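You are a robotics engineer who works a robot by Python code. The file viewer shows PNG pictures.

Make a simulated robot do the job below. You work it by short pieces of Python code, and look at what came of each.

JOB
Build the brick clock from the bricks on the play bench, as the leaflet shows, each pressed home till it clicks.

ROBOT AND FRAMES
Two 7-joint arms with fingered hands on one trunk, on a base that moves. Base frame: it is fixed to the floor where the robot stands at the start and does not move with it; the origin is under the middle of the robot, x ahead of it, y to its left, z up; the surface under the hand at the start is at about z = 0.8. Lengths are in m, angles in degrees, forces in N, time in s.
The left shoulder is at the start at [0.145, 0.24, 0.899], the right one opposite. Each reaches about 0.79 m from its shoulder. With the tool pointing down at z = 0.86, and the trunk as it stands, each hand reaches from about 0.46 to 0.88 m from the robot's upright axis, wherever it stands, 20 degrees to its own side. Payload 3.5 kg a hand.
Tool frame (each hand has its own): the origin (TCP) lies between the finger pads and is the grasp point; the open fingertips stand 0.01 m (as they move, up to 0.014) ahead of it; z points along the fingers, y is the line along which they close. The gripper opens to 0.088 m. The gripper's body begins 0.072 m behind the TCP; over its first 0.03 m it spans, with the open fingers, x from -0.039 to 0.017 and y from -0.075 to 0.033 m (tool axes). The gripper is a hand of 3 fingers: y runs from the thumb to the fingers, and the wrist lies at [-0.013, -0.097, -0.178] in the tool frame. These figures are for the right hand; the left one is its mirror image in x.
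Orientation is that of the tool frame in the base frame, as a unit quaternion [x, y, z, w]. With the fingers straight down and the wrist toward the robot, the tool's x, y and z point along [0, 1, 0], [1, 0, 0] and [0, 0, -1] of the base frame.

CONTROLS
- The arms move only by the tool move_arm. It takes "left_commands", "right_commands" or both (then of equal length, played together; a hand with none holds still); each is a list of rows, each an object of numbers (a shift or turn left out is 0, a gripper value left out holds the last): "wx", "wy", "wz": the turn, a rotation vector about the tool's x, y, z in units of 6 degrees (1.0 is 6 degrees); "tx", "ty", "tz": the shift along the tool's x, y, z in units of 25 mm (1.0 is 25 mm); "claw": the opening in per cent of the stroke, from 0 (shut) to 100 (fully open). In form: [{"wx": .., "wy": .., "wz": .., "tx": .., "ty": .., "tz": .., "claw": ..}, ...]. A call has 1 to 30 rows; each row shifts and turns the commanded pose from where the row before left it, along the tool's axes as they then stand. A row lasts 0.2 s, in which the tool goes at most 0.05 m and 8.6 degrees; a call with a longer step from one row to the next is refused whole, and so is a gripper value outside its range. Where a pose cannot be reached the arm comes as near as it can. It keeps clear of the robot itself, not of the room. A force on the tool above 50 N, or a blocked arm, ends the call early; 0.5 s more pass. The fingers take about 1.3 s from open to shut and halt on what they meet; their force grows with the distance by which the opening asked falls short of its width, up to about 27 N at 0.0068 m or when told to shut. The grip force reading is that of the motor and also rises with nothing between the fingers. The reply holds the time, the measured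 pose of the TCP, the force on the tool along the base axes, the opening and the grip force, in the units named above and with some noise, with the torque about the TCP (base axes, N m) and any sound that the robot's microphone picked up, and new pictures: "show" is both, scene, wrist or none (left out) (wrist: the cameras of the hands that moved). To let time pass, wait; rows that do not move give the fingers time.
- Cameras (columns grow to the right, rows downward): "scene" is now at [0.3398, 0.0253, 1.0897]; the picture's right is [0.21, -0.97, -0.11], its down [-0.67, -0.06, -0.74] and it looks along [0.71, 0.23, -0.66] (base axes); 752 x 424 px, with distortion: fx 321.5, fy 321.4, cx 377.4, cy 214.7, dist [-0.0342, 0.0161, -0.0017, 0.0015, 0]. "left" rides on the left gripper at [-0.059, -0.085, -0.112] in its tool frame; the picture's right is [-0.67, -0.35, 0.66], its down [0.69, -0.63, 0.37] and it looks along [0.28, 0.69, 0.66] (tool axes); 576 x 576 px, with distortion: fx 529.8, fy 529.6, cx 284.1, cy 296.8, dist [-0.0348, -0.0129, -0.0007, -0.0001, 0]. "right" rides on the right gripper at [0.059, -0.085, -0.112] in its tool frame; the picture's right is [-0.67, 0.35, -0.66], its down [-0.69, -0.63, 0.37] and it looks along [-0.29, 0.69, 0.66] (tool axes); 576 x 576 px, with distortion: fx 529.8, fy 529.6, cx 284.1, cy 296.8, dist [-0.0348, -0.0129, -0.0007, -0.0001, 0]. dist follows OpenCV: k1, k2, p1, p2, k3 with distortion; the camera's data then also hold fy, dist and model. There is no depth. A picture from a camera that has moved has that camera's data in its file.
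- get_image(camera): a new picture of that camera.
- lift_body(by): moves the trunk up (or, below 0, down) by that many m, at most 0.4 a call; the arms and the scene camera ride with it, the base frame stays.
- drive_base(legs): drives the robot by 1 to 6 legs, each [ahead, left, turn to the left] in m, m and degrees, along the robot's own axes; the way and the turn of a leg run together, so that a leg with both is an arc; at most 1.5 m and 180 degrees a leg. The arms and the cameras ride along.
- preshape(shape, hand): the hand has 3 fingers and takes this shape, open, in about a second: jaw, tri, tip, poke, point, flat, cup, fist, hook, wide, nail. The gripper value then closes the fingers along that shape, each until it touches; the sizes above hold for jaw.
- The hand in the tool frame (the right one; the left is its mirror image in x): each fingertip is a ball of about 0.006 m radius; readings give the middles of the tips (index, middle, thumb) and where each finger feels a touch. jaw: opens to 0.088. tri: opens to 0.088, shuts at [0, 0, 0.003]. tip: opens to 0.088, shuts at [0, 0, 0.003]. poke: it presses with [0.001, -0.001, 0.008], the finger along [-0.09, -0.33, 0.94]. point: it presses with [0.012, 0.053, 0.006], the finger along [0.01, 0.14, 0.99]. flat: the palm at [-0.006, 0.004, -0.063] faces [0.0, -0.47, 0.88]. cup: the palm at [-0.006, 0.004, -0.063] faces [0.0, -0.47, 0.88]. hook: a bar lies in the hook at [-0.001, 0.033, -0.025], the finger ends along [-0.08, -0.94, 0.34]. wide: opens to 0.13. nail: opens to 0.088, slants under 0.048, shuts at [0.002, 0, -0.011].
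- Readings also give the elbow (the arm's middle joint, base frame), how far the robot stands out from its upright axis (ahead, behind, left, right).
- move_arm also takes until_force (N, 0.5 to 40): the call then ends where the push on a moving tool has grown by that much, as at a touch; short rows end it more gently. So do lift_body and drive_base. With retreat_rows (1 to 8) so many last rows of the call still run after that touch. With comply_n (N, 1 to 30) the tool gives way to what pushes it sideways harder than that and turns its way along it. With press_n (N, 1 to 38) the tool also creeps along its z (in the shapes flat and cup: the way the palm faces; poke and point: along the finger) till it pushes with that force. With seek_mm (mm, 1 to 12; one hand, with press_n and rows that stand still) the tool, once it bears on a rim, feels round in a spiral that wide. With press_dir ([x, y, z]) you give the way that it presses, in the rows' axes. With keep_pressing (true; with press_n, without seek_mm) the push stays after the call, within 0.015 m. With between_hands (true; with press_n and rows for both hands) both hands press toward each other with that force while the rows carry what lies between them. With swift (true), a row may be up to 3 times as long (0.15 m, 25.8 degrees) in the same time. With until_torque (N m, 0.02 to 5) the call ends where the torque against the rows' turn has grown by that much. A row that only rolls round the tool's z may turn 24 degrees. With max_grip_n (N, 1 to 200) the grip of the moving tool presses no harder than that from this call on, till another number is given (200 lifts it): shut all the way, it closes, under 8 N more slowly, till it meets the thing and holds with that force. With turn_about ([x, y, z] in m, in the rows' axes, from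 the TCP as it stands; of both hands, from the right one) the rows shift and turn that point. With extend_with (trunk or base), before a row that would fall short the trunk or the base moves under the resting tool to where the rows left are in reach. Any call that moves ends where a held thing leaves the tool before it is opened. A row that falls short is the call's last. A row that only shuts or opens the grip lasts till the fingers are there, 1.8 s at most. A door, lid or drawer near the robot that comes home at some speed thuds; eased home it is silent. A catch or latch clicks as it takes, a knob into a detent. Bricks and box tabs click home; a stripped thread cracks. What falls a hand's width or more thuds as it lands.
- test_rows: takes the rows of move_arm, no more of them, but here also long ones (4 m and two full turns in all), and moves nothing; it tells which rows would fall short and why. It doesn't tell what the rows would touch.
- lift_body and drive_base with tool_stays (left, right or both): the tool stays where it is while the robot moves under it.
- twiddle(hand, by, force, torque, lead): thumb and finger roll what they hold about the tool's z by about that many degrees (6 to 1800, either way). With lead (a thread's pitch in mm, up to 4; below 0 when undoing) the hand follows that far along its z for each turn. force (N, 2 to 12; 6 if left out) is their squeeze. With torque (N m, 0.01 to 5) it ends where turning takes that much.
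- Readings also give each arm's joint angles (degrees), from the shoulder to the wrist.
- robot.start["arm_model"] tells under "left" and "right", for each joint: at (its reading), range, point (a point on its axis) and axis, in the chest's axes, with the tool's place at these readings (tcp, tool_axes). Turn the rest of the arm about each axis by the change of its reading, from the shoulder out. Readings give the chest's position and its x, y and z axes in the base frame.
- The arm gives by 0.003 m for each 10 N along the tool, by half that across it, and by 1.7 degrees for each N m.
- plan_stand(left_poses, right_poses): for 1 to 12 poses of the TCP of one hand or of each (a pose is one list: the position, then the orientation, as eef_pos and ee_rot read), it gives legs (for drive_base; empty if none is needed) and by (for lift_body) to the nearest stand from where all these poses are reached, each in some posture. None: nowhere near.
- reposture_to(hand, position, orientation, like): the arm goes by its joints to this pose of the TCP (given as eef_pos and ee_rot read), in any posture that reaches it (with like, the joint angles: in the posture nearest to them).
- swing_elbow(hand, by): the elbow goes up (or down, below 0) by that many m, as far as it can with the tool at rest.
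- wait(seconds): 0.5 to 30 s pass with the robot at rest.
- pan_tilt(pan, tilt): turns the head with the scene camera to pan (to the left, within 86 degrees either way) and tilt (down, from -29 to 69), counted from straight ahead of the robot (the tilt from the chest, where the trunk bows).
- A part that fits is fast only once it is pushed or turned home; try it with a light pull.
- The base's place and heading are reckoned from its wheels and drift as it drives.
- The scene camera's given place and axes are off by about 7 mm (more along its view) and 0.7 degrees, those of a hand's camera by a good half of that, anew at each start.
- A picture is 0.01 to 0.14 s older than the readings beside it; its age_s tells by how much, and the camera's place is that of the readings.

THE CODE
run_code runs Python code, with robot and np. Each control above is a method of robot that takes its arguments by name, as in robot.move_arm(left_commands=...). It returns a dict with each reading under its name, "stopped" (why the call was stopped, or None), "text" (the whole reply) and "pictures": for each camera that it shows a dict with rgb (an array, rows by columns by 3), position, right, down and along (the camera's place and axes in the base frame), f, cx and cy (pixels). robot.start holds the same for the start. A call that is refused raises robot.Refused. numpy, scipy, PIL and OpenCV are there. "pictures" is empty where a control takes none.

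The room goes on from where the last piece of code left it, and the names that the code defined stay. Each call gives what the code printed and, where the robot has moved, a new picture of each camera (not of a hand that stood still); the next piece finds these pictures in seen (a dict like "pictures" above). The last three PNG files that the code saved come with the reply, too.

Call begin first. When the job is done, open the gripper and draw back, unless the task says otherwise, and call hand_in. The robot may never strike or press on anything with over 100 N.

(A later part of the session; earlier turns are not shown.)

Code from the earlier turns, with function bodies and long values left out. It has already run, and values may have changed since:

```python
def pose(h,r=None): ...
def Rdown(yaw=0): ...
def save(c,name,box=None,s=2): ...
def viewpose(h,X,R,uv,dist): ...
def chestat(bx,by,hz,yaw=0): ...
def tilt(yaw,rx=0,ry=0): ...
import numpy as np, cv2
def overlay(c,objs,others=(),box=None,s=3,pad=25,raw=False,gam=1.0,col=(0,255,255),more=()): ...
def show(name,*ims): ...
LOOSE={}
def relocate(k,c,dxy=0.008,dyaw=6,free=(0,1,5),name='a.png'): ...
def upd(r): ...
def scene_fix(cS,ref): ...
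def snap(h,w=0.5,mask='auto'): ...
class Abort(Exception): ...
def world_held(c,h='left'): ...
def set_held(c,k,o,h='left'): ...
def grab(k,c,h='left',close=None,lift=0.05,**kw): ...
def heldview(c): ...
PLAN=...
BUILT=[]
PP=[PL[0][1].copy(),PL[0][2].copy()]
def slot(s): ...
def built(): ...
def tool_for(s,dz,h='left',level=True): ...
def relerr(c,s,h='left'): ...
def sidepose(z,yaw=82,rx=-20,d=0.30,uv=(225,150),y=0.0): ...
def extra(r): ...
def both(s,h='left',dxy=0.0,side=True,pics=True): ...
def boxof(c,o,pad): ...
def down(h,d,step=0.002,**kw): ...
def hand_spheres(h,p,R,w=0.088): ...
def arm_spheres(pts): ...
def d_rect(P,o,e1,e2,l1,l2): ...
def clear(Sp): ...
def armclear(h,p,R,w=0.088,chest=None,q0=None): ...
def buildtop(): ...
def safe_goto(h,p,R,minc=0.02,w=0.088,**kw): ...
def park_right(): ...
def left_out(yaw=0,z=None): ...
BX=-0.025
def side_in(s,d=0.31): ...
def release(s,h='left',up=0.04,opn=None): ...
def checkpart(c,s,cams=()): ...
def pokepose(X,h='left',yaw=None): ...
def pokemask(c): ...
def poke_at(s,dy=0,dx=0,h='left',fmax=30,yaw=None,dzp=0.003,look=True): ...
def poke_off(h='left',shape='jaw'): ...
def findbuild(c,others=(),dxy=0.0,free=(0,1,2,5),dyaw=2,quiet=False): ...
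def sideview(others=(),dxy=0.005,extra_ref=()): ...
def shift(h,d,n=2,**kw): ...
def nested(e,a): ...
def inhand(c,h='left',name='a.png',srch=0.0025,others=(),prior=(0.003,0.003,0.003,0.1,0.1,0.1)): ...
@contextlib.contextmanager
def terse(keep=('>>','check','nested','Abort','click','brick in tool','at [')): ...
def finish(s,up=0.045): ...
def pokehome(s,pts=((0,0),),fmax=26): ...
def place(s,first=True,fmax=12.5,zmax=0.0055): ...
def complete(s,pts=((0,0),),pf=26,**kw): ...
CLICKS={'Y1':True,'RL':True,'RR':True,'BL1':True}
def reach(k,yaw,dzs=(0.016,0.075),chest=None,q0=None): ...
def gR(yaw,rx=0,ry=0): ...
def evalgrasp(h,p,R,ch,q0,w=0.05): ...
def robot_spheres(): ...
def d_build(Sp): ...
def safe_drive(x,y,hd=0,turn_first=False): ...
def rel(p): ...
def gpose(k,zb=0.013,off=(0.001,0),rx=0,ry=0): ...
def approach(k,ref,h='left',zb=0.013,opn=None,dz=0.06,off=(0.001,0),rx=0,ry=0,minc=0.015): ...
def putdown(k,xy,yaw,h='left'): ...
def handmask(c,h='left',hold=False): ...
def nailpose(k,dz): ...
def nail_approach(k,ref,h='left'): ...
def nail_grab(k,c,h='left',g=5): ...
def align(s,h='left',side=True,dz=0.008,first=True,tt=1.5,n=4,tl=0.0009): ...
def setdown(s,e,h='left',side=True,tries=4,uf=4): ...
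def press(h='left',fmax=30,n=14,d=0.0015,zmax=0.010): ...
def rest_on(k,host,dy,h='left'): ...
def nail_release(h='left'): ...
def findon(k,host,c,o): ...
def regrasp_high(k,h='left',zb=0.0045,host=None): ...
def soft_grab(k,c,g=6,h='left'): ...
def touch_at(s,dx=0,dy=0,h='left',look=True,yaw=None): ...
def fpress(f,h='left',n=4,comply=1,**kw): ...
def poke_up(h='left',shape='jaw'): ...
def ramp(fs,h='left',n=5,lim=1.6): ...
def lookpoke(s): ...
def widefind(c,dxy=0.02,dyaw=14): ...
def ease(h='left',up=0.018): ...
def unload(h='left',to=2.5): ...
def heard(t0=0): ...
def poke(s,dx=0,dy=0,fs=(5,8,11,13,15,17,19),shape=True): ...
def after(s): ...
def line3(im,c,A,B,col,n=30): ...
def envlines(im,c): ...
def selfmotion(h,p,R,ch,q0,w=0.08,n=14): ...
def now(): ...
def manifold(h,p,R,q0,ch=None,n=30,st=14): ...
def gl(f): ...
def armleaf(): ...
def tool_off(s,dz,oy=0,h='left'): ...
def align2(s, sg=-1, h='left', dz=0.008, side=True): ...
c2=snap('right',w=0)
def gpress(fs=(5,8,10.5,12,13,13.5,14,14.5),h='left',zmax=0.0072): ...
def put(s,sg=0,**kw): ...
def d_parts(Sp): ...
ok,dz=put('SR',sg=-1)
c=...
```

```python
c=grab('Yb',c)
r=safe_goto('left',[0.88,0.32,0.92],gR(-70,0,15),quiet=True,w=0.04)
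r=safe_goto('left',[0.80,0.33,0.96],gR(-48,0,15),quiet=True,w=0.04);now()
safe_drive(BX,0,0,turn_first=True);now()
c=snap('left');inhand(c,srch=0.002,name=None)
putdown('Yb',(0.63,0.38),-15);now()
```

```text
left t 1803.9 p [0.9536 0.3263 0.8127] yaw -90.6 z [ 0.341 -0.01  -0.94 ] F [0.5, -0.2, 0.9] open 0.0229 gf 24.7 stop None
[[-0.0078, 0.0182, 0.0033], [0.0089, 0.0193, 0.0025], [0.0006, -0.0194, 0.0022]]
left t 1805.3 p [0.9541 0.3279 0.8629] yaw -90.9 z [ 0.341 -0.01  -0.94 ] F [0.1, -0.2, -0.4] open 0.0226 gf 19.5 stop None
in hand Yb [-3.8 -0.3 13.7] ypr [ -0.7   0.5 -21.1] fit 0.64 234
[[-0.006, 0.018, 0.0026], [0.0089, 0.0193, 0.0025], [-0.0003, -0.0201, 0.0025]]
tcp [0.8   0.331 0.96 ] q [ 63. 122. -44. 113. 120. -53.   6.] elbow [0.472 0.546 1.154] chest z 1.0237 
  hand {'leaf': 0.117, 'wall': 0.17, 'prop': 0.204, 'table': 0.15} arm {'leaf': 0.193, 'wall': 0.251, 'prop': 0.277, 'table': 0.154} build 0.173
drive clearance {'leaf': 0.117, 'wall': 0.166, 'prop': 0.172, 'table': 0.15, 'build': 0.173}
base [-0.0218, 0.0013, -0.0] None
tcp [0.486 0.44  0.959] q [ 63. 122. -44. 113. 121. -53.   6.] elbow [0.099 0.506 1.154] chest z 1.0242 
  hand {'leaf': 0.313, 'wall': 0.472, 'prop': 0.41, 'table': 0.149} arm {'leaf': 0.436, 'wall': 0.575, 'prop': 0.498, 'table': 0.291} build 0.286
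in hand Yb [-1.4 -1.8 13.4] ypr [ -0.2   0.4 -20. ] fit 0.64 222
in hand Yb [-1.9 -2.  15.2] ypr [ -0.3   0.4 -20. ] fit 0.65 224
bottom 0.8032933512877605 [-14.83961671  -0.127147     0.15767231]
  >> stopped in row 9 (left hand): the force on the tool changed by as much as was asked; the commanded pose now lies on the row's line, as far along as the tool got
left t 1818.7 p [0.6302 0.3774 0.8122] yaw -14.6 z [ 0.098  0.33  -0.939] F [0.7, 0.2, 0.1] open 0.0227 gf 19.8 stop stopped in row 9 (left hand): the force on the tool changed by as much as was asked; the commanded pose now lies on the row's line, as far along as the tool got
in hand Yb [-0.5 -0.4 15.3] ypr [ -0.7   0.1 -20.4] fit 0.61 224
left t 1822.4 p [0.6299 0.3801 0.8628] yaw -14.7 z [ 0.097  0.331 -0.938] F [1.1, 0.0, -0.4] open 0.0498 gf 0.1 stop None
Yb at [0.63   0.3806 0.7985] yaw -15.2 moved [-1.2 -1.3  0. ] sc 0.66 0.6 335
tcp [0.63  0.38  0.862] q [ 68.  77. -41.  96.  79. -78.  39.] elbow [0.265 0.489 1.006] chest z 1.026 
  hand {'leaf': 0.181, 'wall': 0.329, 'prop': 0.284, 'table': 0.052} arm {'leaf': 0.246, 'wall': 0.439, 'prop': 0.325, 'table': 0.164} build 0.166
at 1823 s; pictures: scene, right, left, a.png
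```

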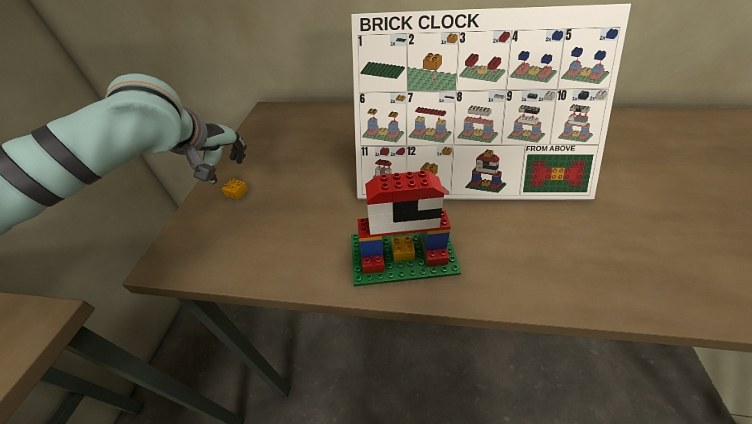

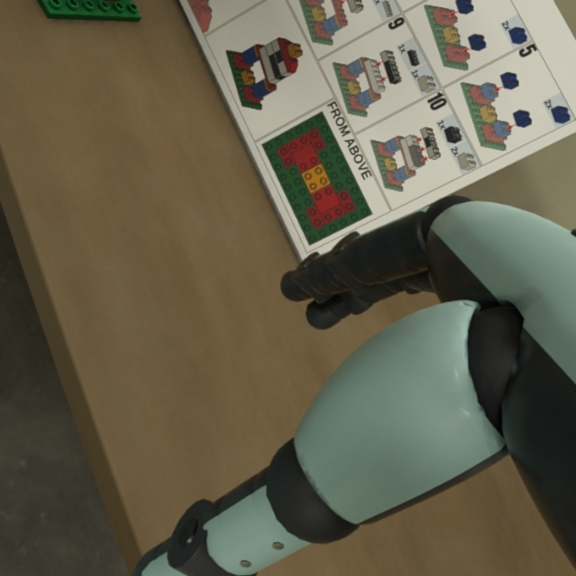

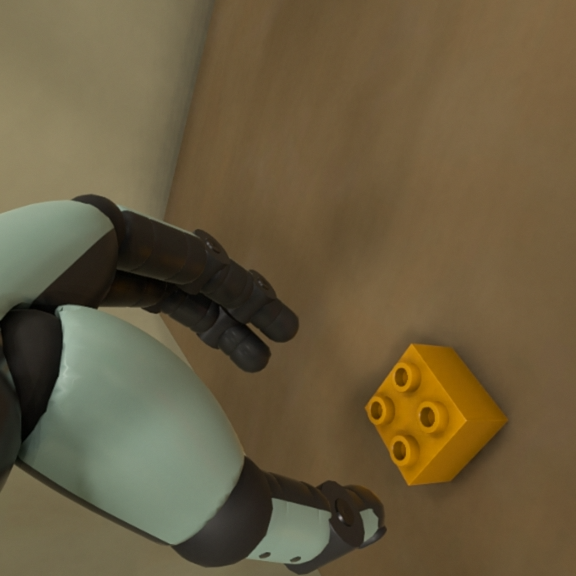

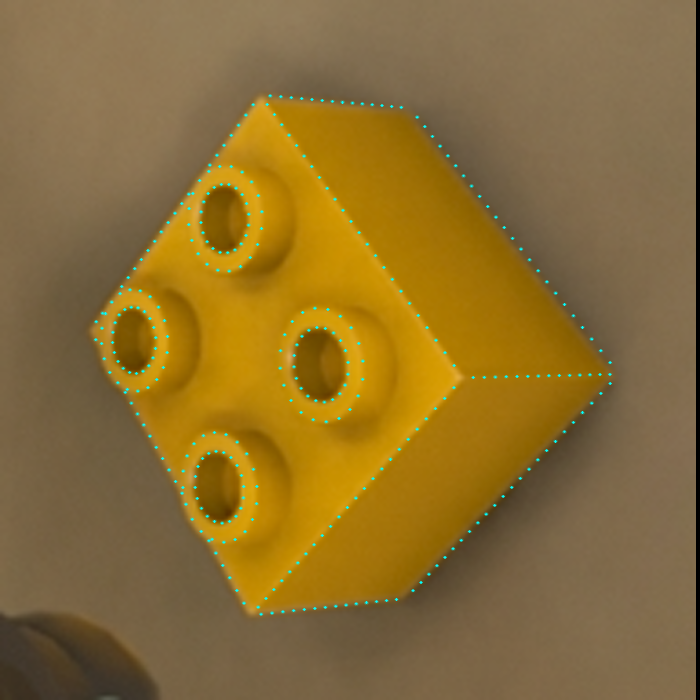

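```python
with terse(): c=approach('Yb',-15,zb=0.012)
c=grab('Yb',c)
left_out(12)
c=snap('left')
ok,dz=put('Y12');print(ok,dz)
```

```text
Yb at [0.6307 0.3808 0.7985] yaw -15.3 moved [0.7 0.1 0. ] sc 0.71 0.68 346
Yb at [0.6283 0.3811 0.7985] yaw -15.4 moved [-2.4  0.3  0. ] sc 0.64 0.59 289
Yb at [0.6314 0.3807 0.7985] yaw -15.3 moved [ 3.1 -0.4  0. ] sc 0.64 0.61 271
brick in tool [-0.1  2.1 13. ] tips [[-0.0046, 0.031, 0.003], [0.0085, 0.0296, 0.0031], [-0.0005, -0.032, 0.0027]]
left t 1832.2 p [0.6294 0.3814 0.8115] yaw -15.7 z [-0.    -0.003 -1.   ] F [0.8, -0.8, -0.7] open 0.0235 gf 26.2 stop None
[[-0.0031, 0.0177, 0.0035], [0.0099, 0.0185, 0.0025], [-0.0013, -0.0204, 0.0022]]
left t 1833.6 p [0.6311 0.3824 0.8633] yaw -15.7 z [ 0.001 -0.004 -1.   ] F [0.2, 0.0, -0.1] open 0.0228 gf 19.6 stop None
in hand Yb [-0.1 -1.4 14.6] ypr [-2.1  0.   0.2] fit 0.67 251
[[-0.0049, 0.0167, 0.0034], [0.0099, 0.0185, 0.0025], [0.0015, -0.0207, 0.0019]]
build [525.5  42.3 799.2] 14.87 moved [1.6 0.4 0.7] fit 0.5 2056
build [525.4  42.5 799.4] 14.75 moved [-0.1  0.3  0.2] fit 0.52 2248
build [525.8  43.1 800.2] 14.75 moved [0.4 0.5 0.8] fit 0.5 1949
aligned [0.3 0.2 8.5] [ 0.4 -0.2 -0.3]
nested True
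set [-0.1 -0.2  3.4] [ 0.7 -0.3  0. ] in tool [-0.8 -1.7 13.1]
  fpress 5 t 1852.0 F [-0.1, -0.7, 5.4] [0.76, -0.76, 3.31] d [-0.1 -1.5 -1.4] rot [-0.1  0.1 -0.1] tip [-0.0046, 0.0162, 0.003]
  fpress 8 t 1853.0 F [0.7, -0.9, 7.4] [0.57, -0.34, 6.9] d [-0.1  0.  -0.4] rot [ 0.1 -0.1  0. ] tip [-0.0046, 0.0162, 0.003]
  fpress 10.5 t 1854.0 F [0.8, -0.5, 9.5] [0.44, -0.75, 8.45] d [0.5 0.7 0. ] rot [0. 0. 0.] tip [-0.0046, 0.0162, 0.003]
  fpress 12 t 1855.0 F [-0.3, -0.1, 8.0] [0.03, 0.11, 9.64] d [-0.7  1.7 -2.5] rot [-0.   0.   0.2] tip [-0.0059, 0.0164, 0.0029]
  >> heard: click
  fpress 13 t 1856.0 F [1.0, -0.5, 13.1] [0.62, -0.72, 11.33] d [ 0.1 -2.2 -1.6] rot [-0.  -0.3 -0.2] tip [-0.0058, 0.0163, 0.0026]
build [525.8  42.9 800.2] 15.12 moved [-0.5  1.5  0.6] fit 0.52 1577
check Y12 dz -0.23 mm tilt [ 1.  -0.2] 0.59 603
sounds [(1856.0, 'heard: click')]
True -0.0002262262462302617
at 1863 s; pictures: scene, right, left, a.png, b.png
```

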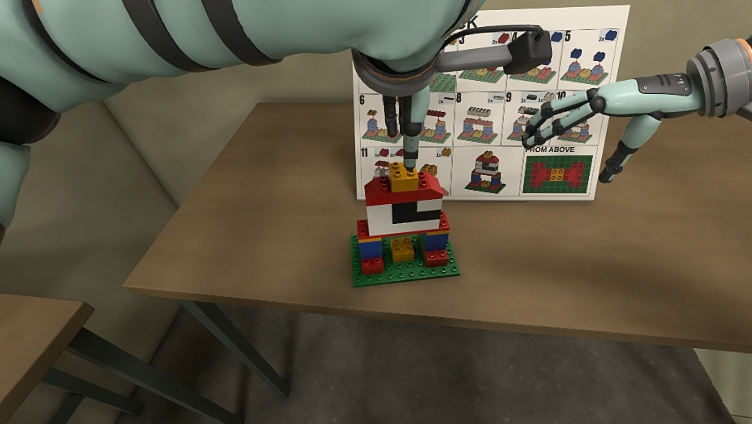

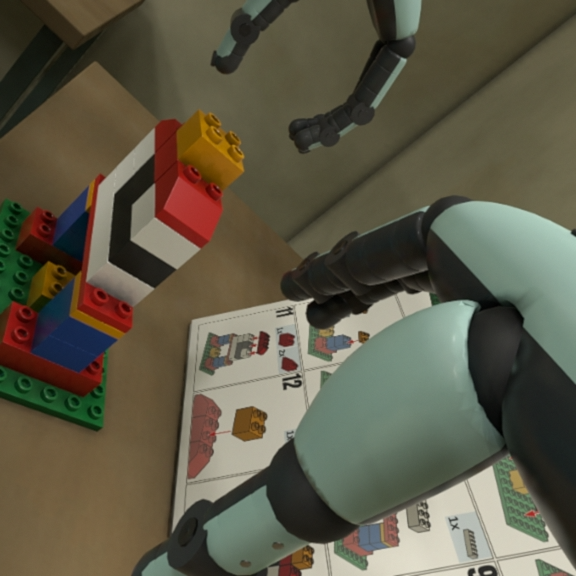

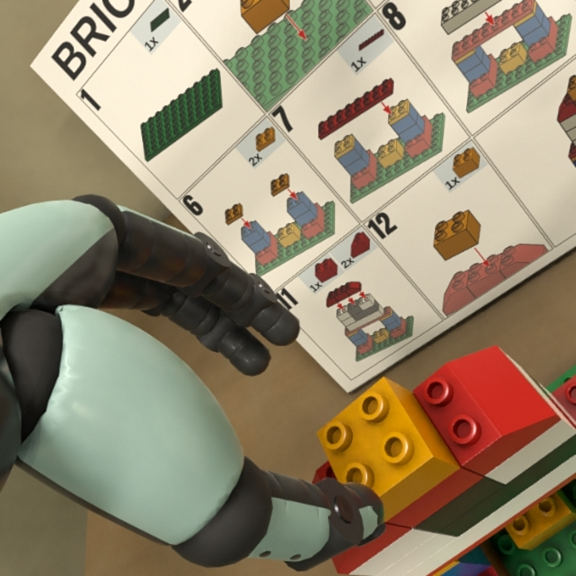

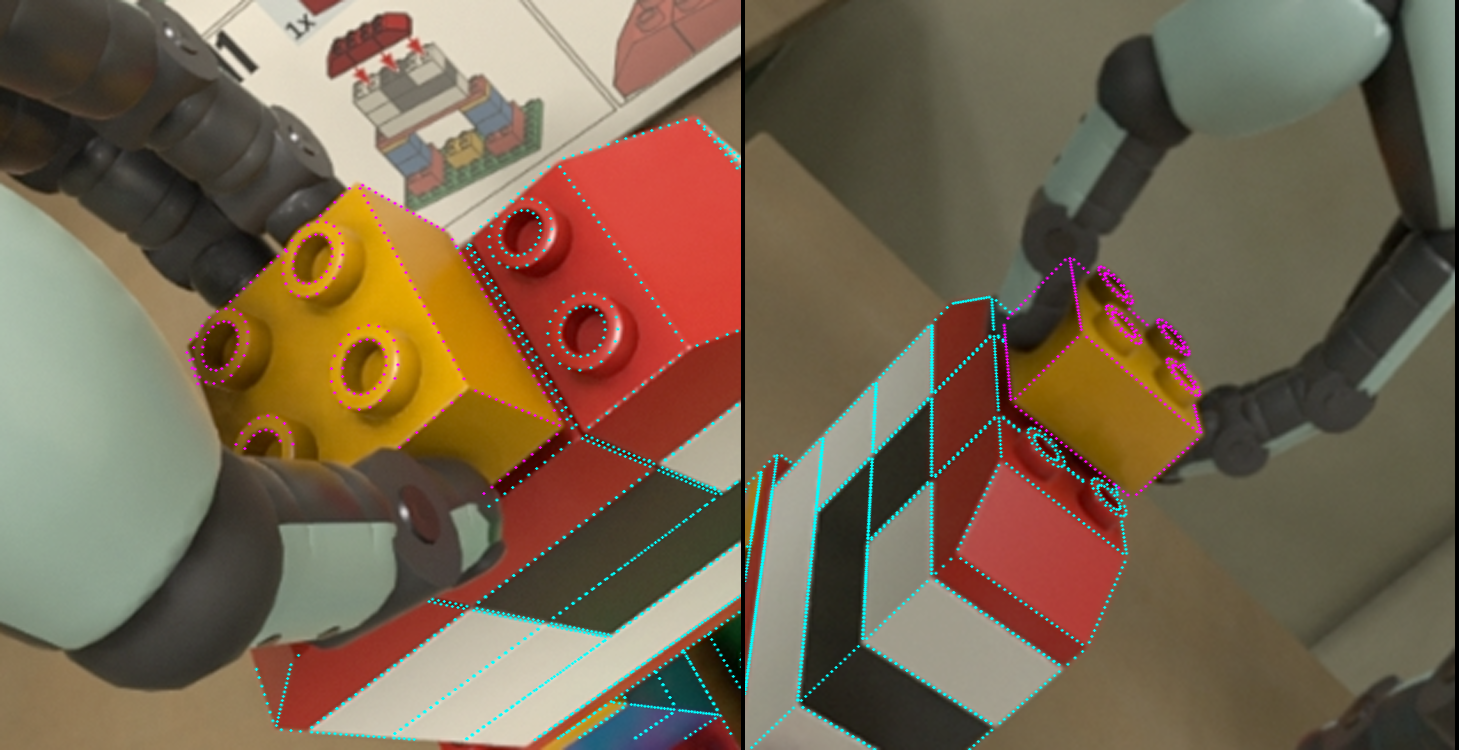

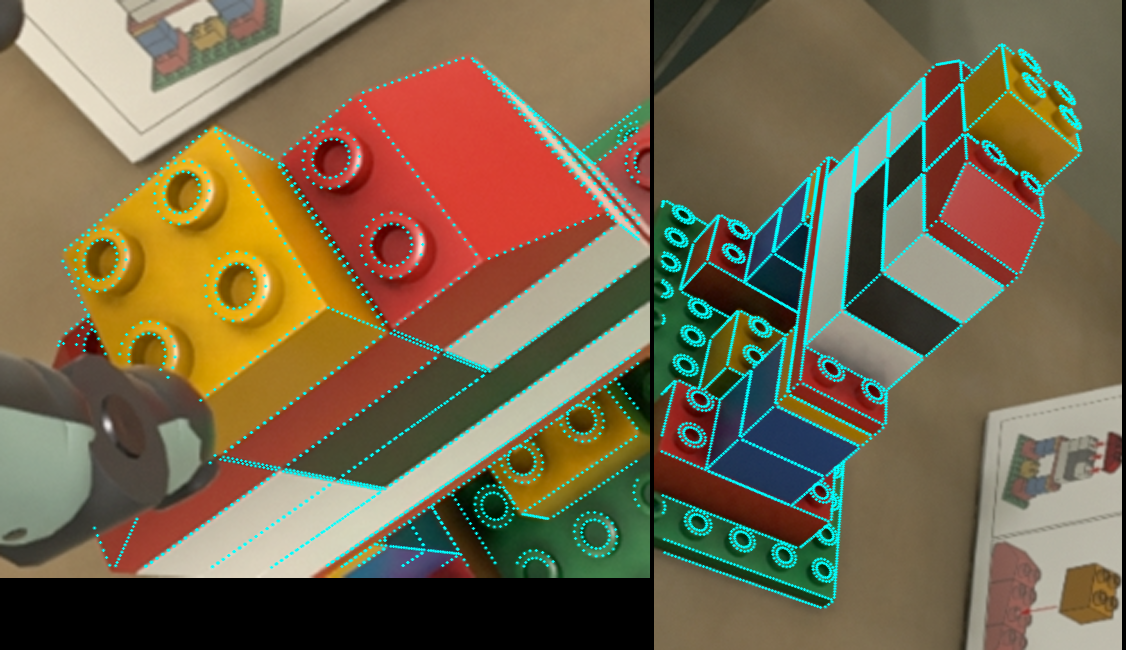

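```python
left_out(0)
p,Rr=sidepose(0.07,d=0.36);safe_goto('right',p,Rr,quiet=True)
Rl=tilt(-35,-20);pl=viewpose('left',PP[0]+[0,0,0.085],Rl,(400,170),0.36)
print(pl,armclear('left',pl,Rl),d_parts(hand_spheres('left',pl,Rl,0.06)))
if d_parts(hand_spheres('left',pl,Rl,0.06))>0.06:
    safe_goto('left',pl+[0,0.03,0.08],Rl,quiet=True);safe_goto('left',pl,Rl,quiet=True)
now()
c=snap('left');findbuild(c,dxy=0.006);c2=sideview()
for s in BUILT: checkpart(c,s,[c2])
print(CLICKS, len(BUILT), list(LOOSE))
show('b.png',overlay(c,built(),s=-800,gam=0.8,raw=True))
show('a.png',overlay(c2,built(),s=-800,gam=0.8,raw=True))
```

```text
[0.39095248 0.2189929  0.95111908] {'leaf': 0.25, 'wall': 0.568, 'prop': 0.351, 'table': 0.16, 'err': np.float64(0.0653), 'margin': 0} 0.1292763916397268
  >> left hand out of reach, approached as far as the arm can: row 1 (row 1: joint 4 at its end (1 is at the shoulder); short by 0.007 m and 0.0 degrees)
Traceback (most recent call last):
  File "code186", line 6, in <module>
    safe_goto('left',pl+[0,0.03,0.08],Rl,quiet=True);safe_goto('left',pl,Rl,quiet=True)
                                                     ~~~~~~~~~^^^^^^^^^^^^^^^^^^^^^^^^^
  File "code40", line 11, in safe_goto
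    if S['short'] or r['stopped']: raise Abort('short/stop')
                                   ^^^^^^^^^^^^^^^^^^^^^^^^^
Abort: short/stop
at 1870 s; pictures: scene, right, left
```

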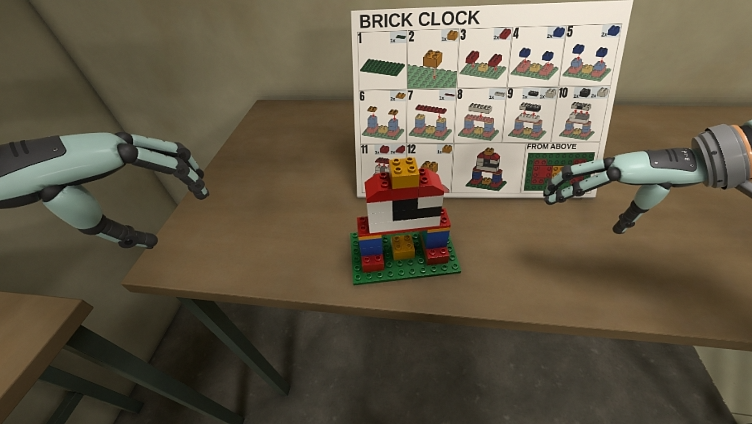

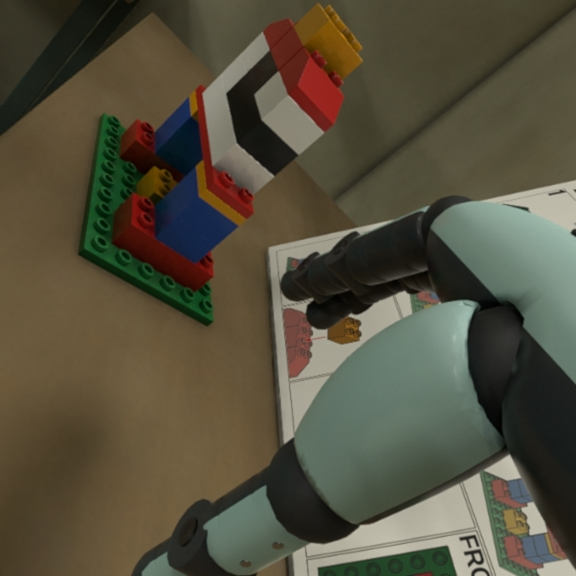

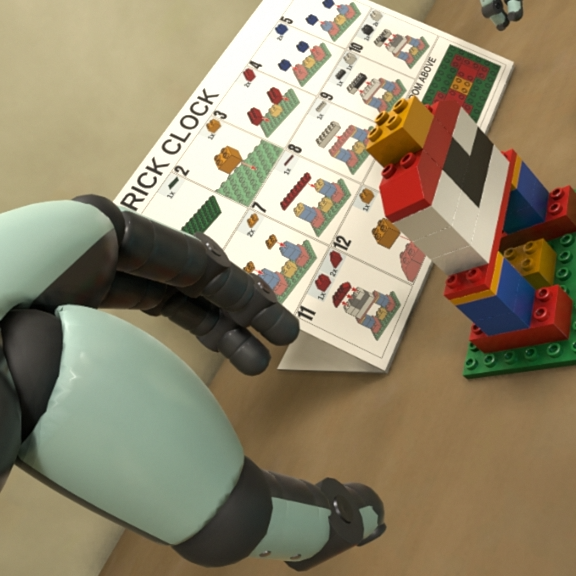

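```python
now()
c=snap('left');findbuild(c,dxy=0.008);c2=sideview()
for s in BUILT: checkpart(c,s,[c2])
print(all(CLICKS.get(s) for s in PLAN),len(PLAN),len(BUILT),list(LOOSE),sum('click' in x[1] for x in heard(0)),[x for x in heard(0) if 'click' not in x[1]])
show('b.png',overlay(c,built(),s=-800,gam=0.8,raw=True))
show('a.png',overlay(c2,built(),s=-800,gam=0.8,raw=True))
cS=snap('scene');save(cS,'c.png',box=(330,130,620,300),s=4)
```

```text
tcp [0.391 0.24  1.012] q [ 66. 144. -37. 144. 155. -19. -16.] elbow [0.013 0.452 1.215] chest z 1.0256 
  hand {'leaf': 0.296, 'wall': 0.581, 'prop': 0.373, 'table': 0.214} arm {'leaf': 0.473, 'wall': 0.69, 'prop': 0.526, 'table': 1.0} build 0.117
build [525.6  44.  798.2] 15.26 moved [-0.1  1.1 -1.9] fit 0.48 3773
side [-1.4 -4.9  0. ] [-0.19  0.16  0.05] 0.5 4353
check Y1 dz 0.20 mm tilt [-0.2 -1.1] 0.5 371
check RL dz 0.03 mm tilt [-0.  -0.7] 0.56 448
check RR dz -0.08 mm tilt [-0.4 -0.1] 0.47 479
check BL1 dz 0.19 mm tilt [0.2 0.3] 0.38 258
check BR1 dz 0.30 mm tilt [-0.5  0.4] 0.4 236
check BL2 dz -0.29 mm tilt [0.4 0.4] 0.57 242
check BR2 dz -0.33 mm tilt [-0.7  0. ] 0.55 235
check PL dz 0.14 mm tilt [0.5 0.8] 0.68 164
check PR dz 0.08 mm tilt [-0.3  0.3] 0.71 163
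check P8 dz -0.31 mm tilt [0.2 0.1] 0.58 727
check W6 dz -0.25 mm tilt [-0.6  0.6] 0.53 394
check W9 dz 0.55 mm tilt [1.6 0.7] 0.46 148
check K9 dz 0.12 mm tilt [0.7 0. ] 0.51 323
check W10L dz 0.17 mm tilt [0.5 0.3] 0.58 190
check K10 dz -0.41 mm tilt [0.9 0.7] 0.69 152
check W10R dz -0.10 mm tilt [-0.1  0.4] 0.71 215
check SL dz -0.07 mm tilt [1.9 1.3] 0.48 313
check R11 dz -0.05 mm tilt [ 0.6 -0.3] 0.49 160
check SR dz 0.04 mm tilt [-0.1  0. ] 0.51 338
check Y12 dz 0.11 mm tilt [ 0.1 -0.3] 0.58 593
True 20 20 ['Or'] 20 [(952.7, 'heard: pop')]
at 1871 s; pictures: scene, b.png, a.png, c.png
```

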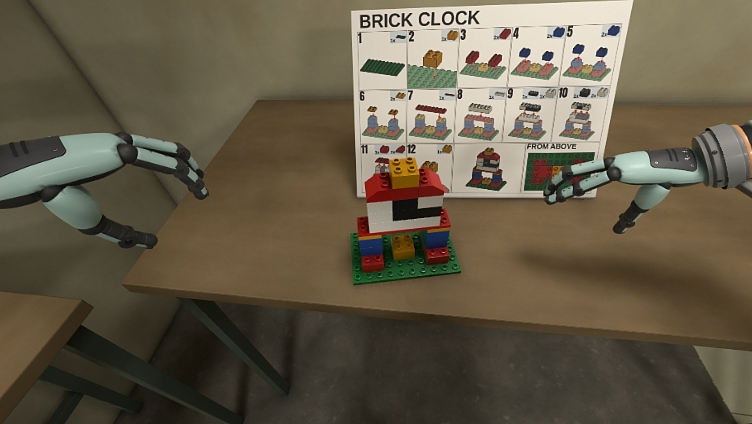

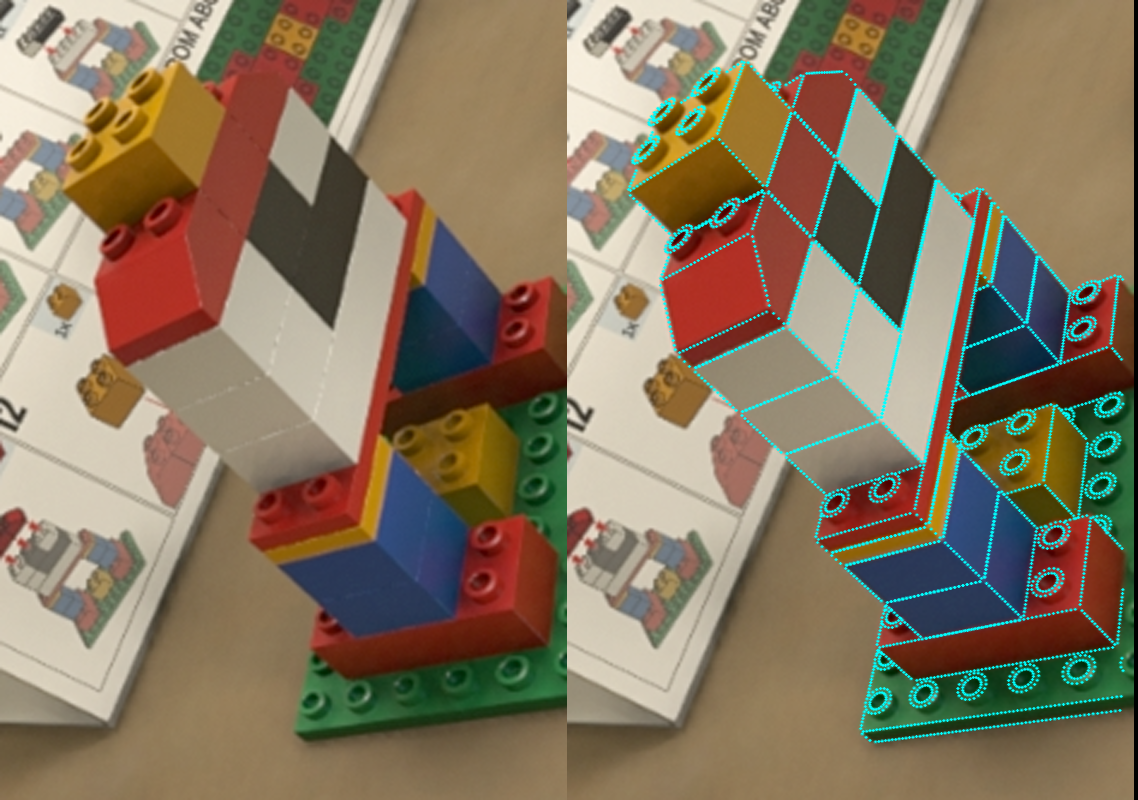

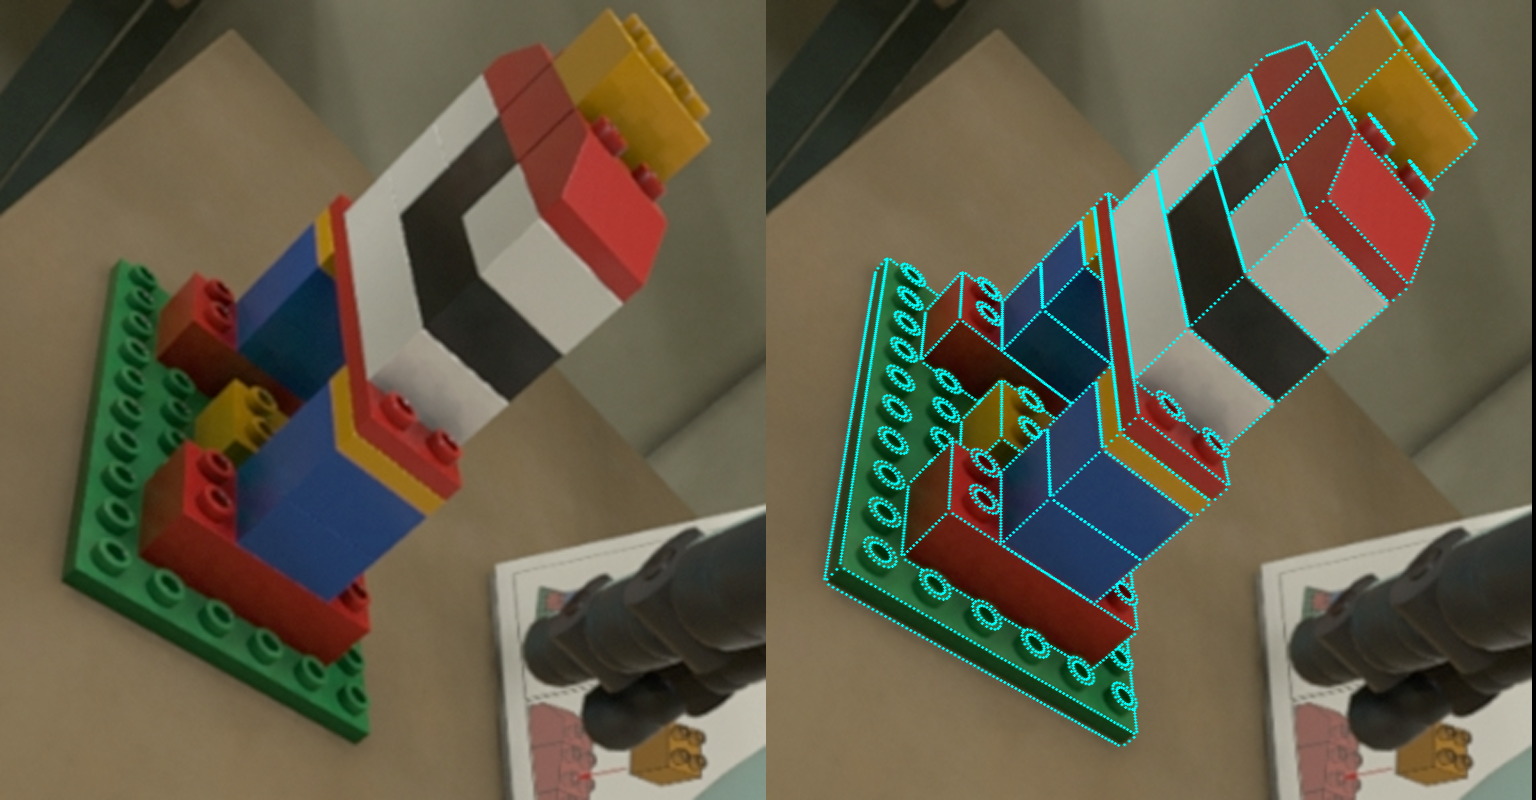

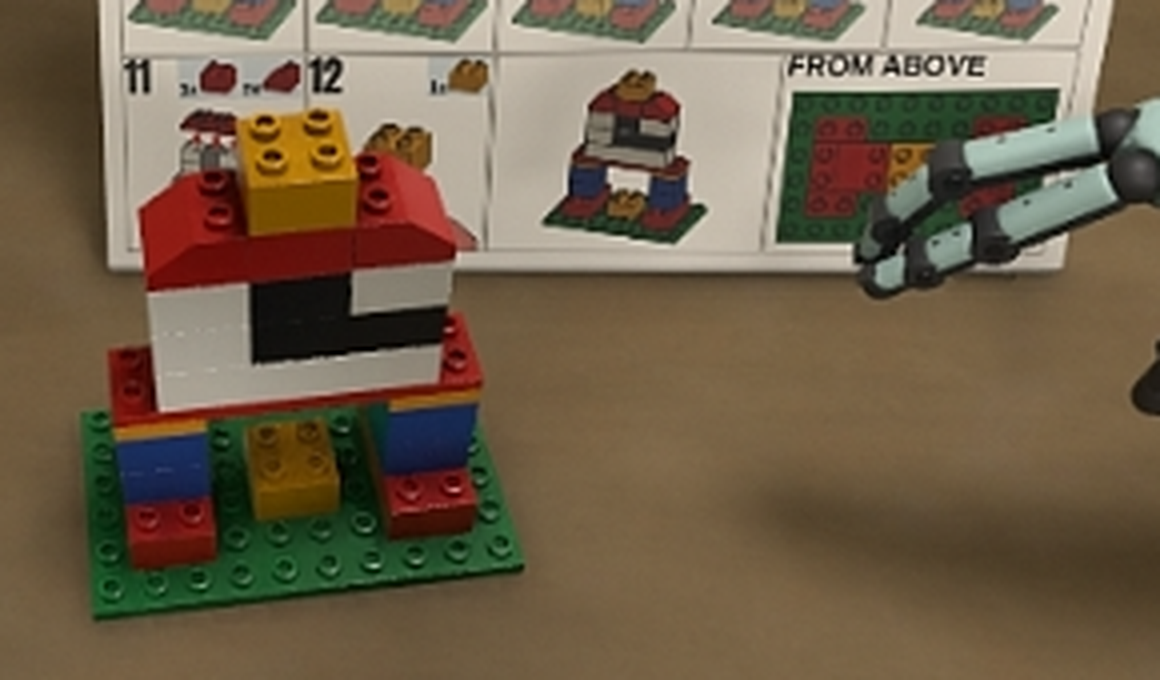

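```python
safe_goto('left',rel([0.50,0.38,1.03]),Rdown(-10),quiet=True,claw=100)
park_right()
r=upd(robot.wait(seconds=2));extra(r);now();print(r['left_opening'],r['right_opening'],pose('right')[0])
cS=snap('scene')
```

```text
tcp [0.478 0.382 1.03 ] q [ 40. 129. -13. 109. 138. -61.  27.] elbow [0.101 0.478 1.197] chest z 1.0233 
  hand {'leaf': 0.292, 'wall': 0.464, 'prop': 0.368, 'table': 0.221} arm {'leaf': 0.443, 'wall': 0.576, 'prop': 0.492, 'table': 0.363} build 0.252
0.0817 0.0878 [ 0.3984 -0.3789  1.0014]
at 1879 s; pictures: scene, right, left
```

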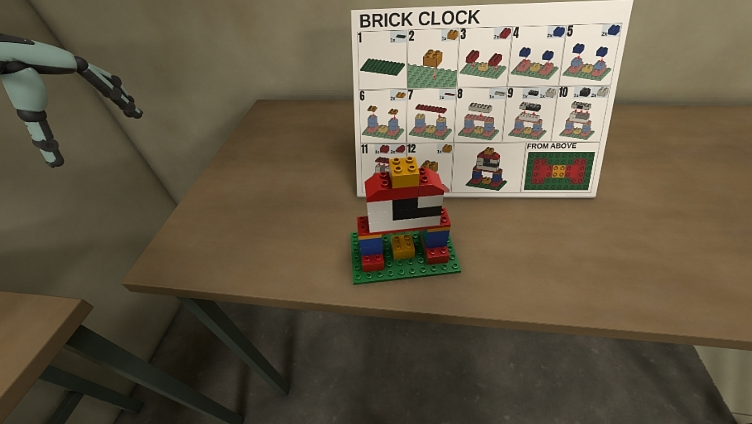

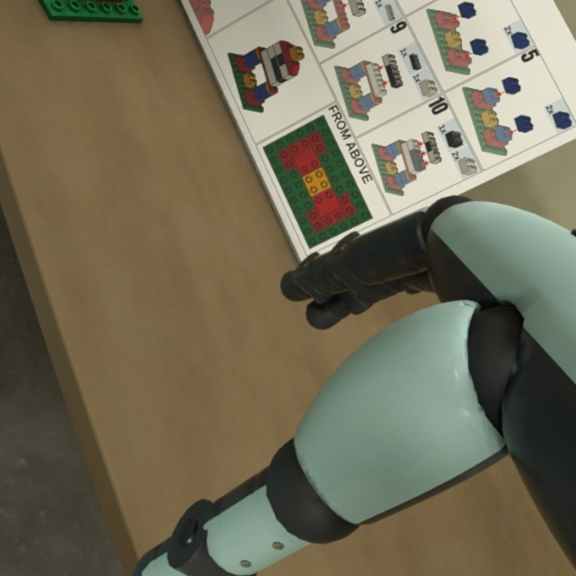

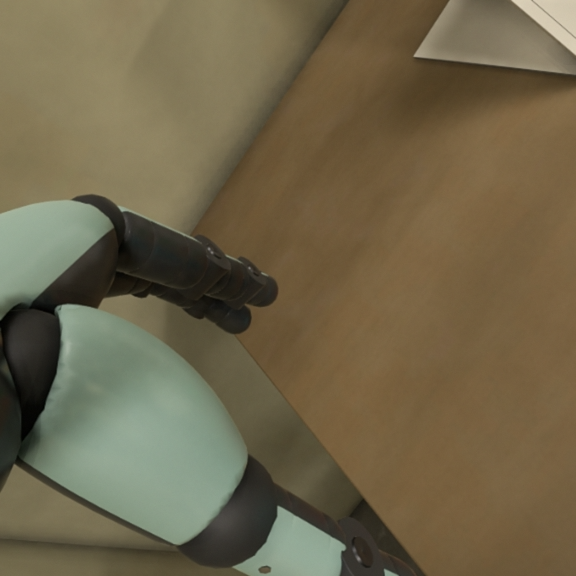

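Request:
hand_in()

```text
Handed in.
```

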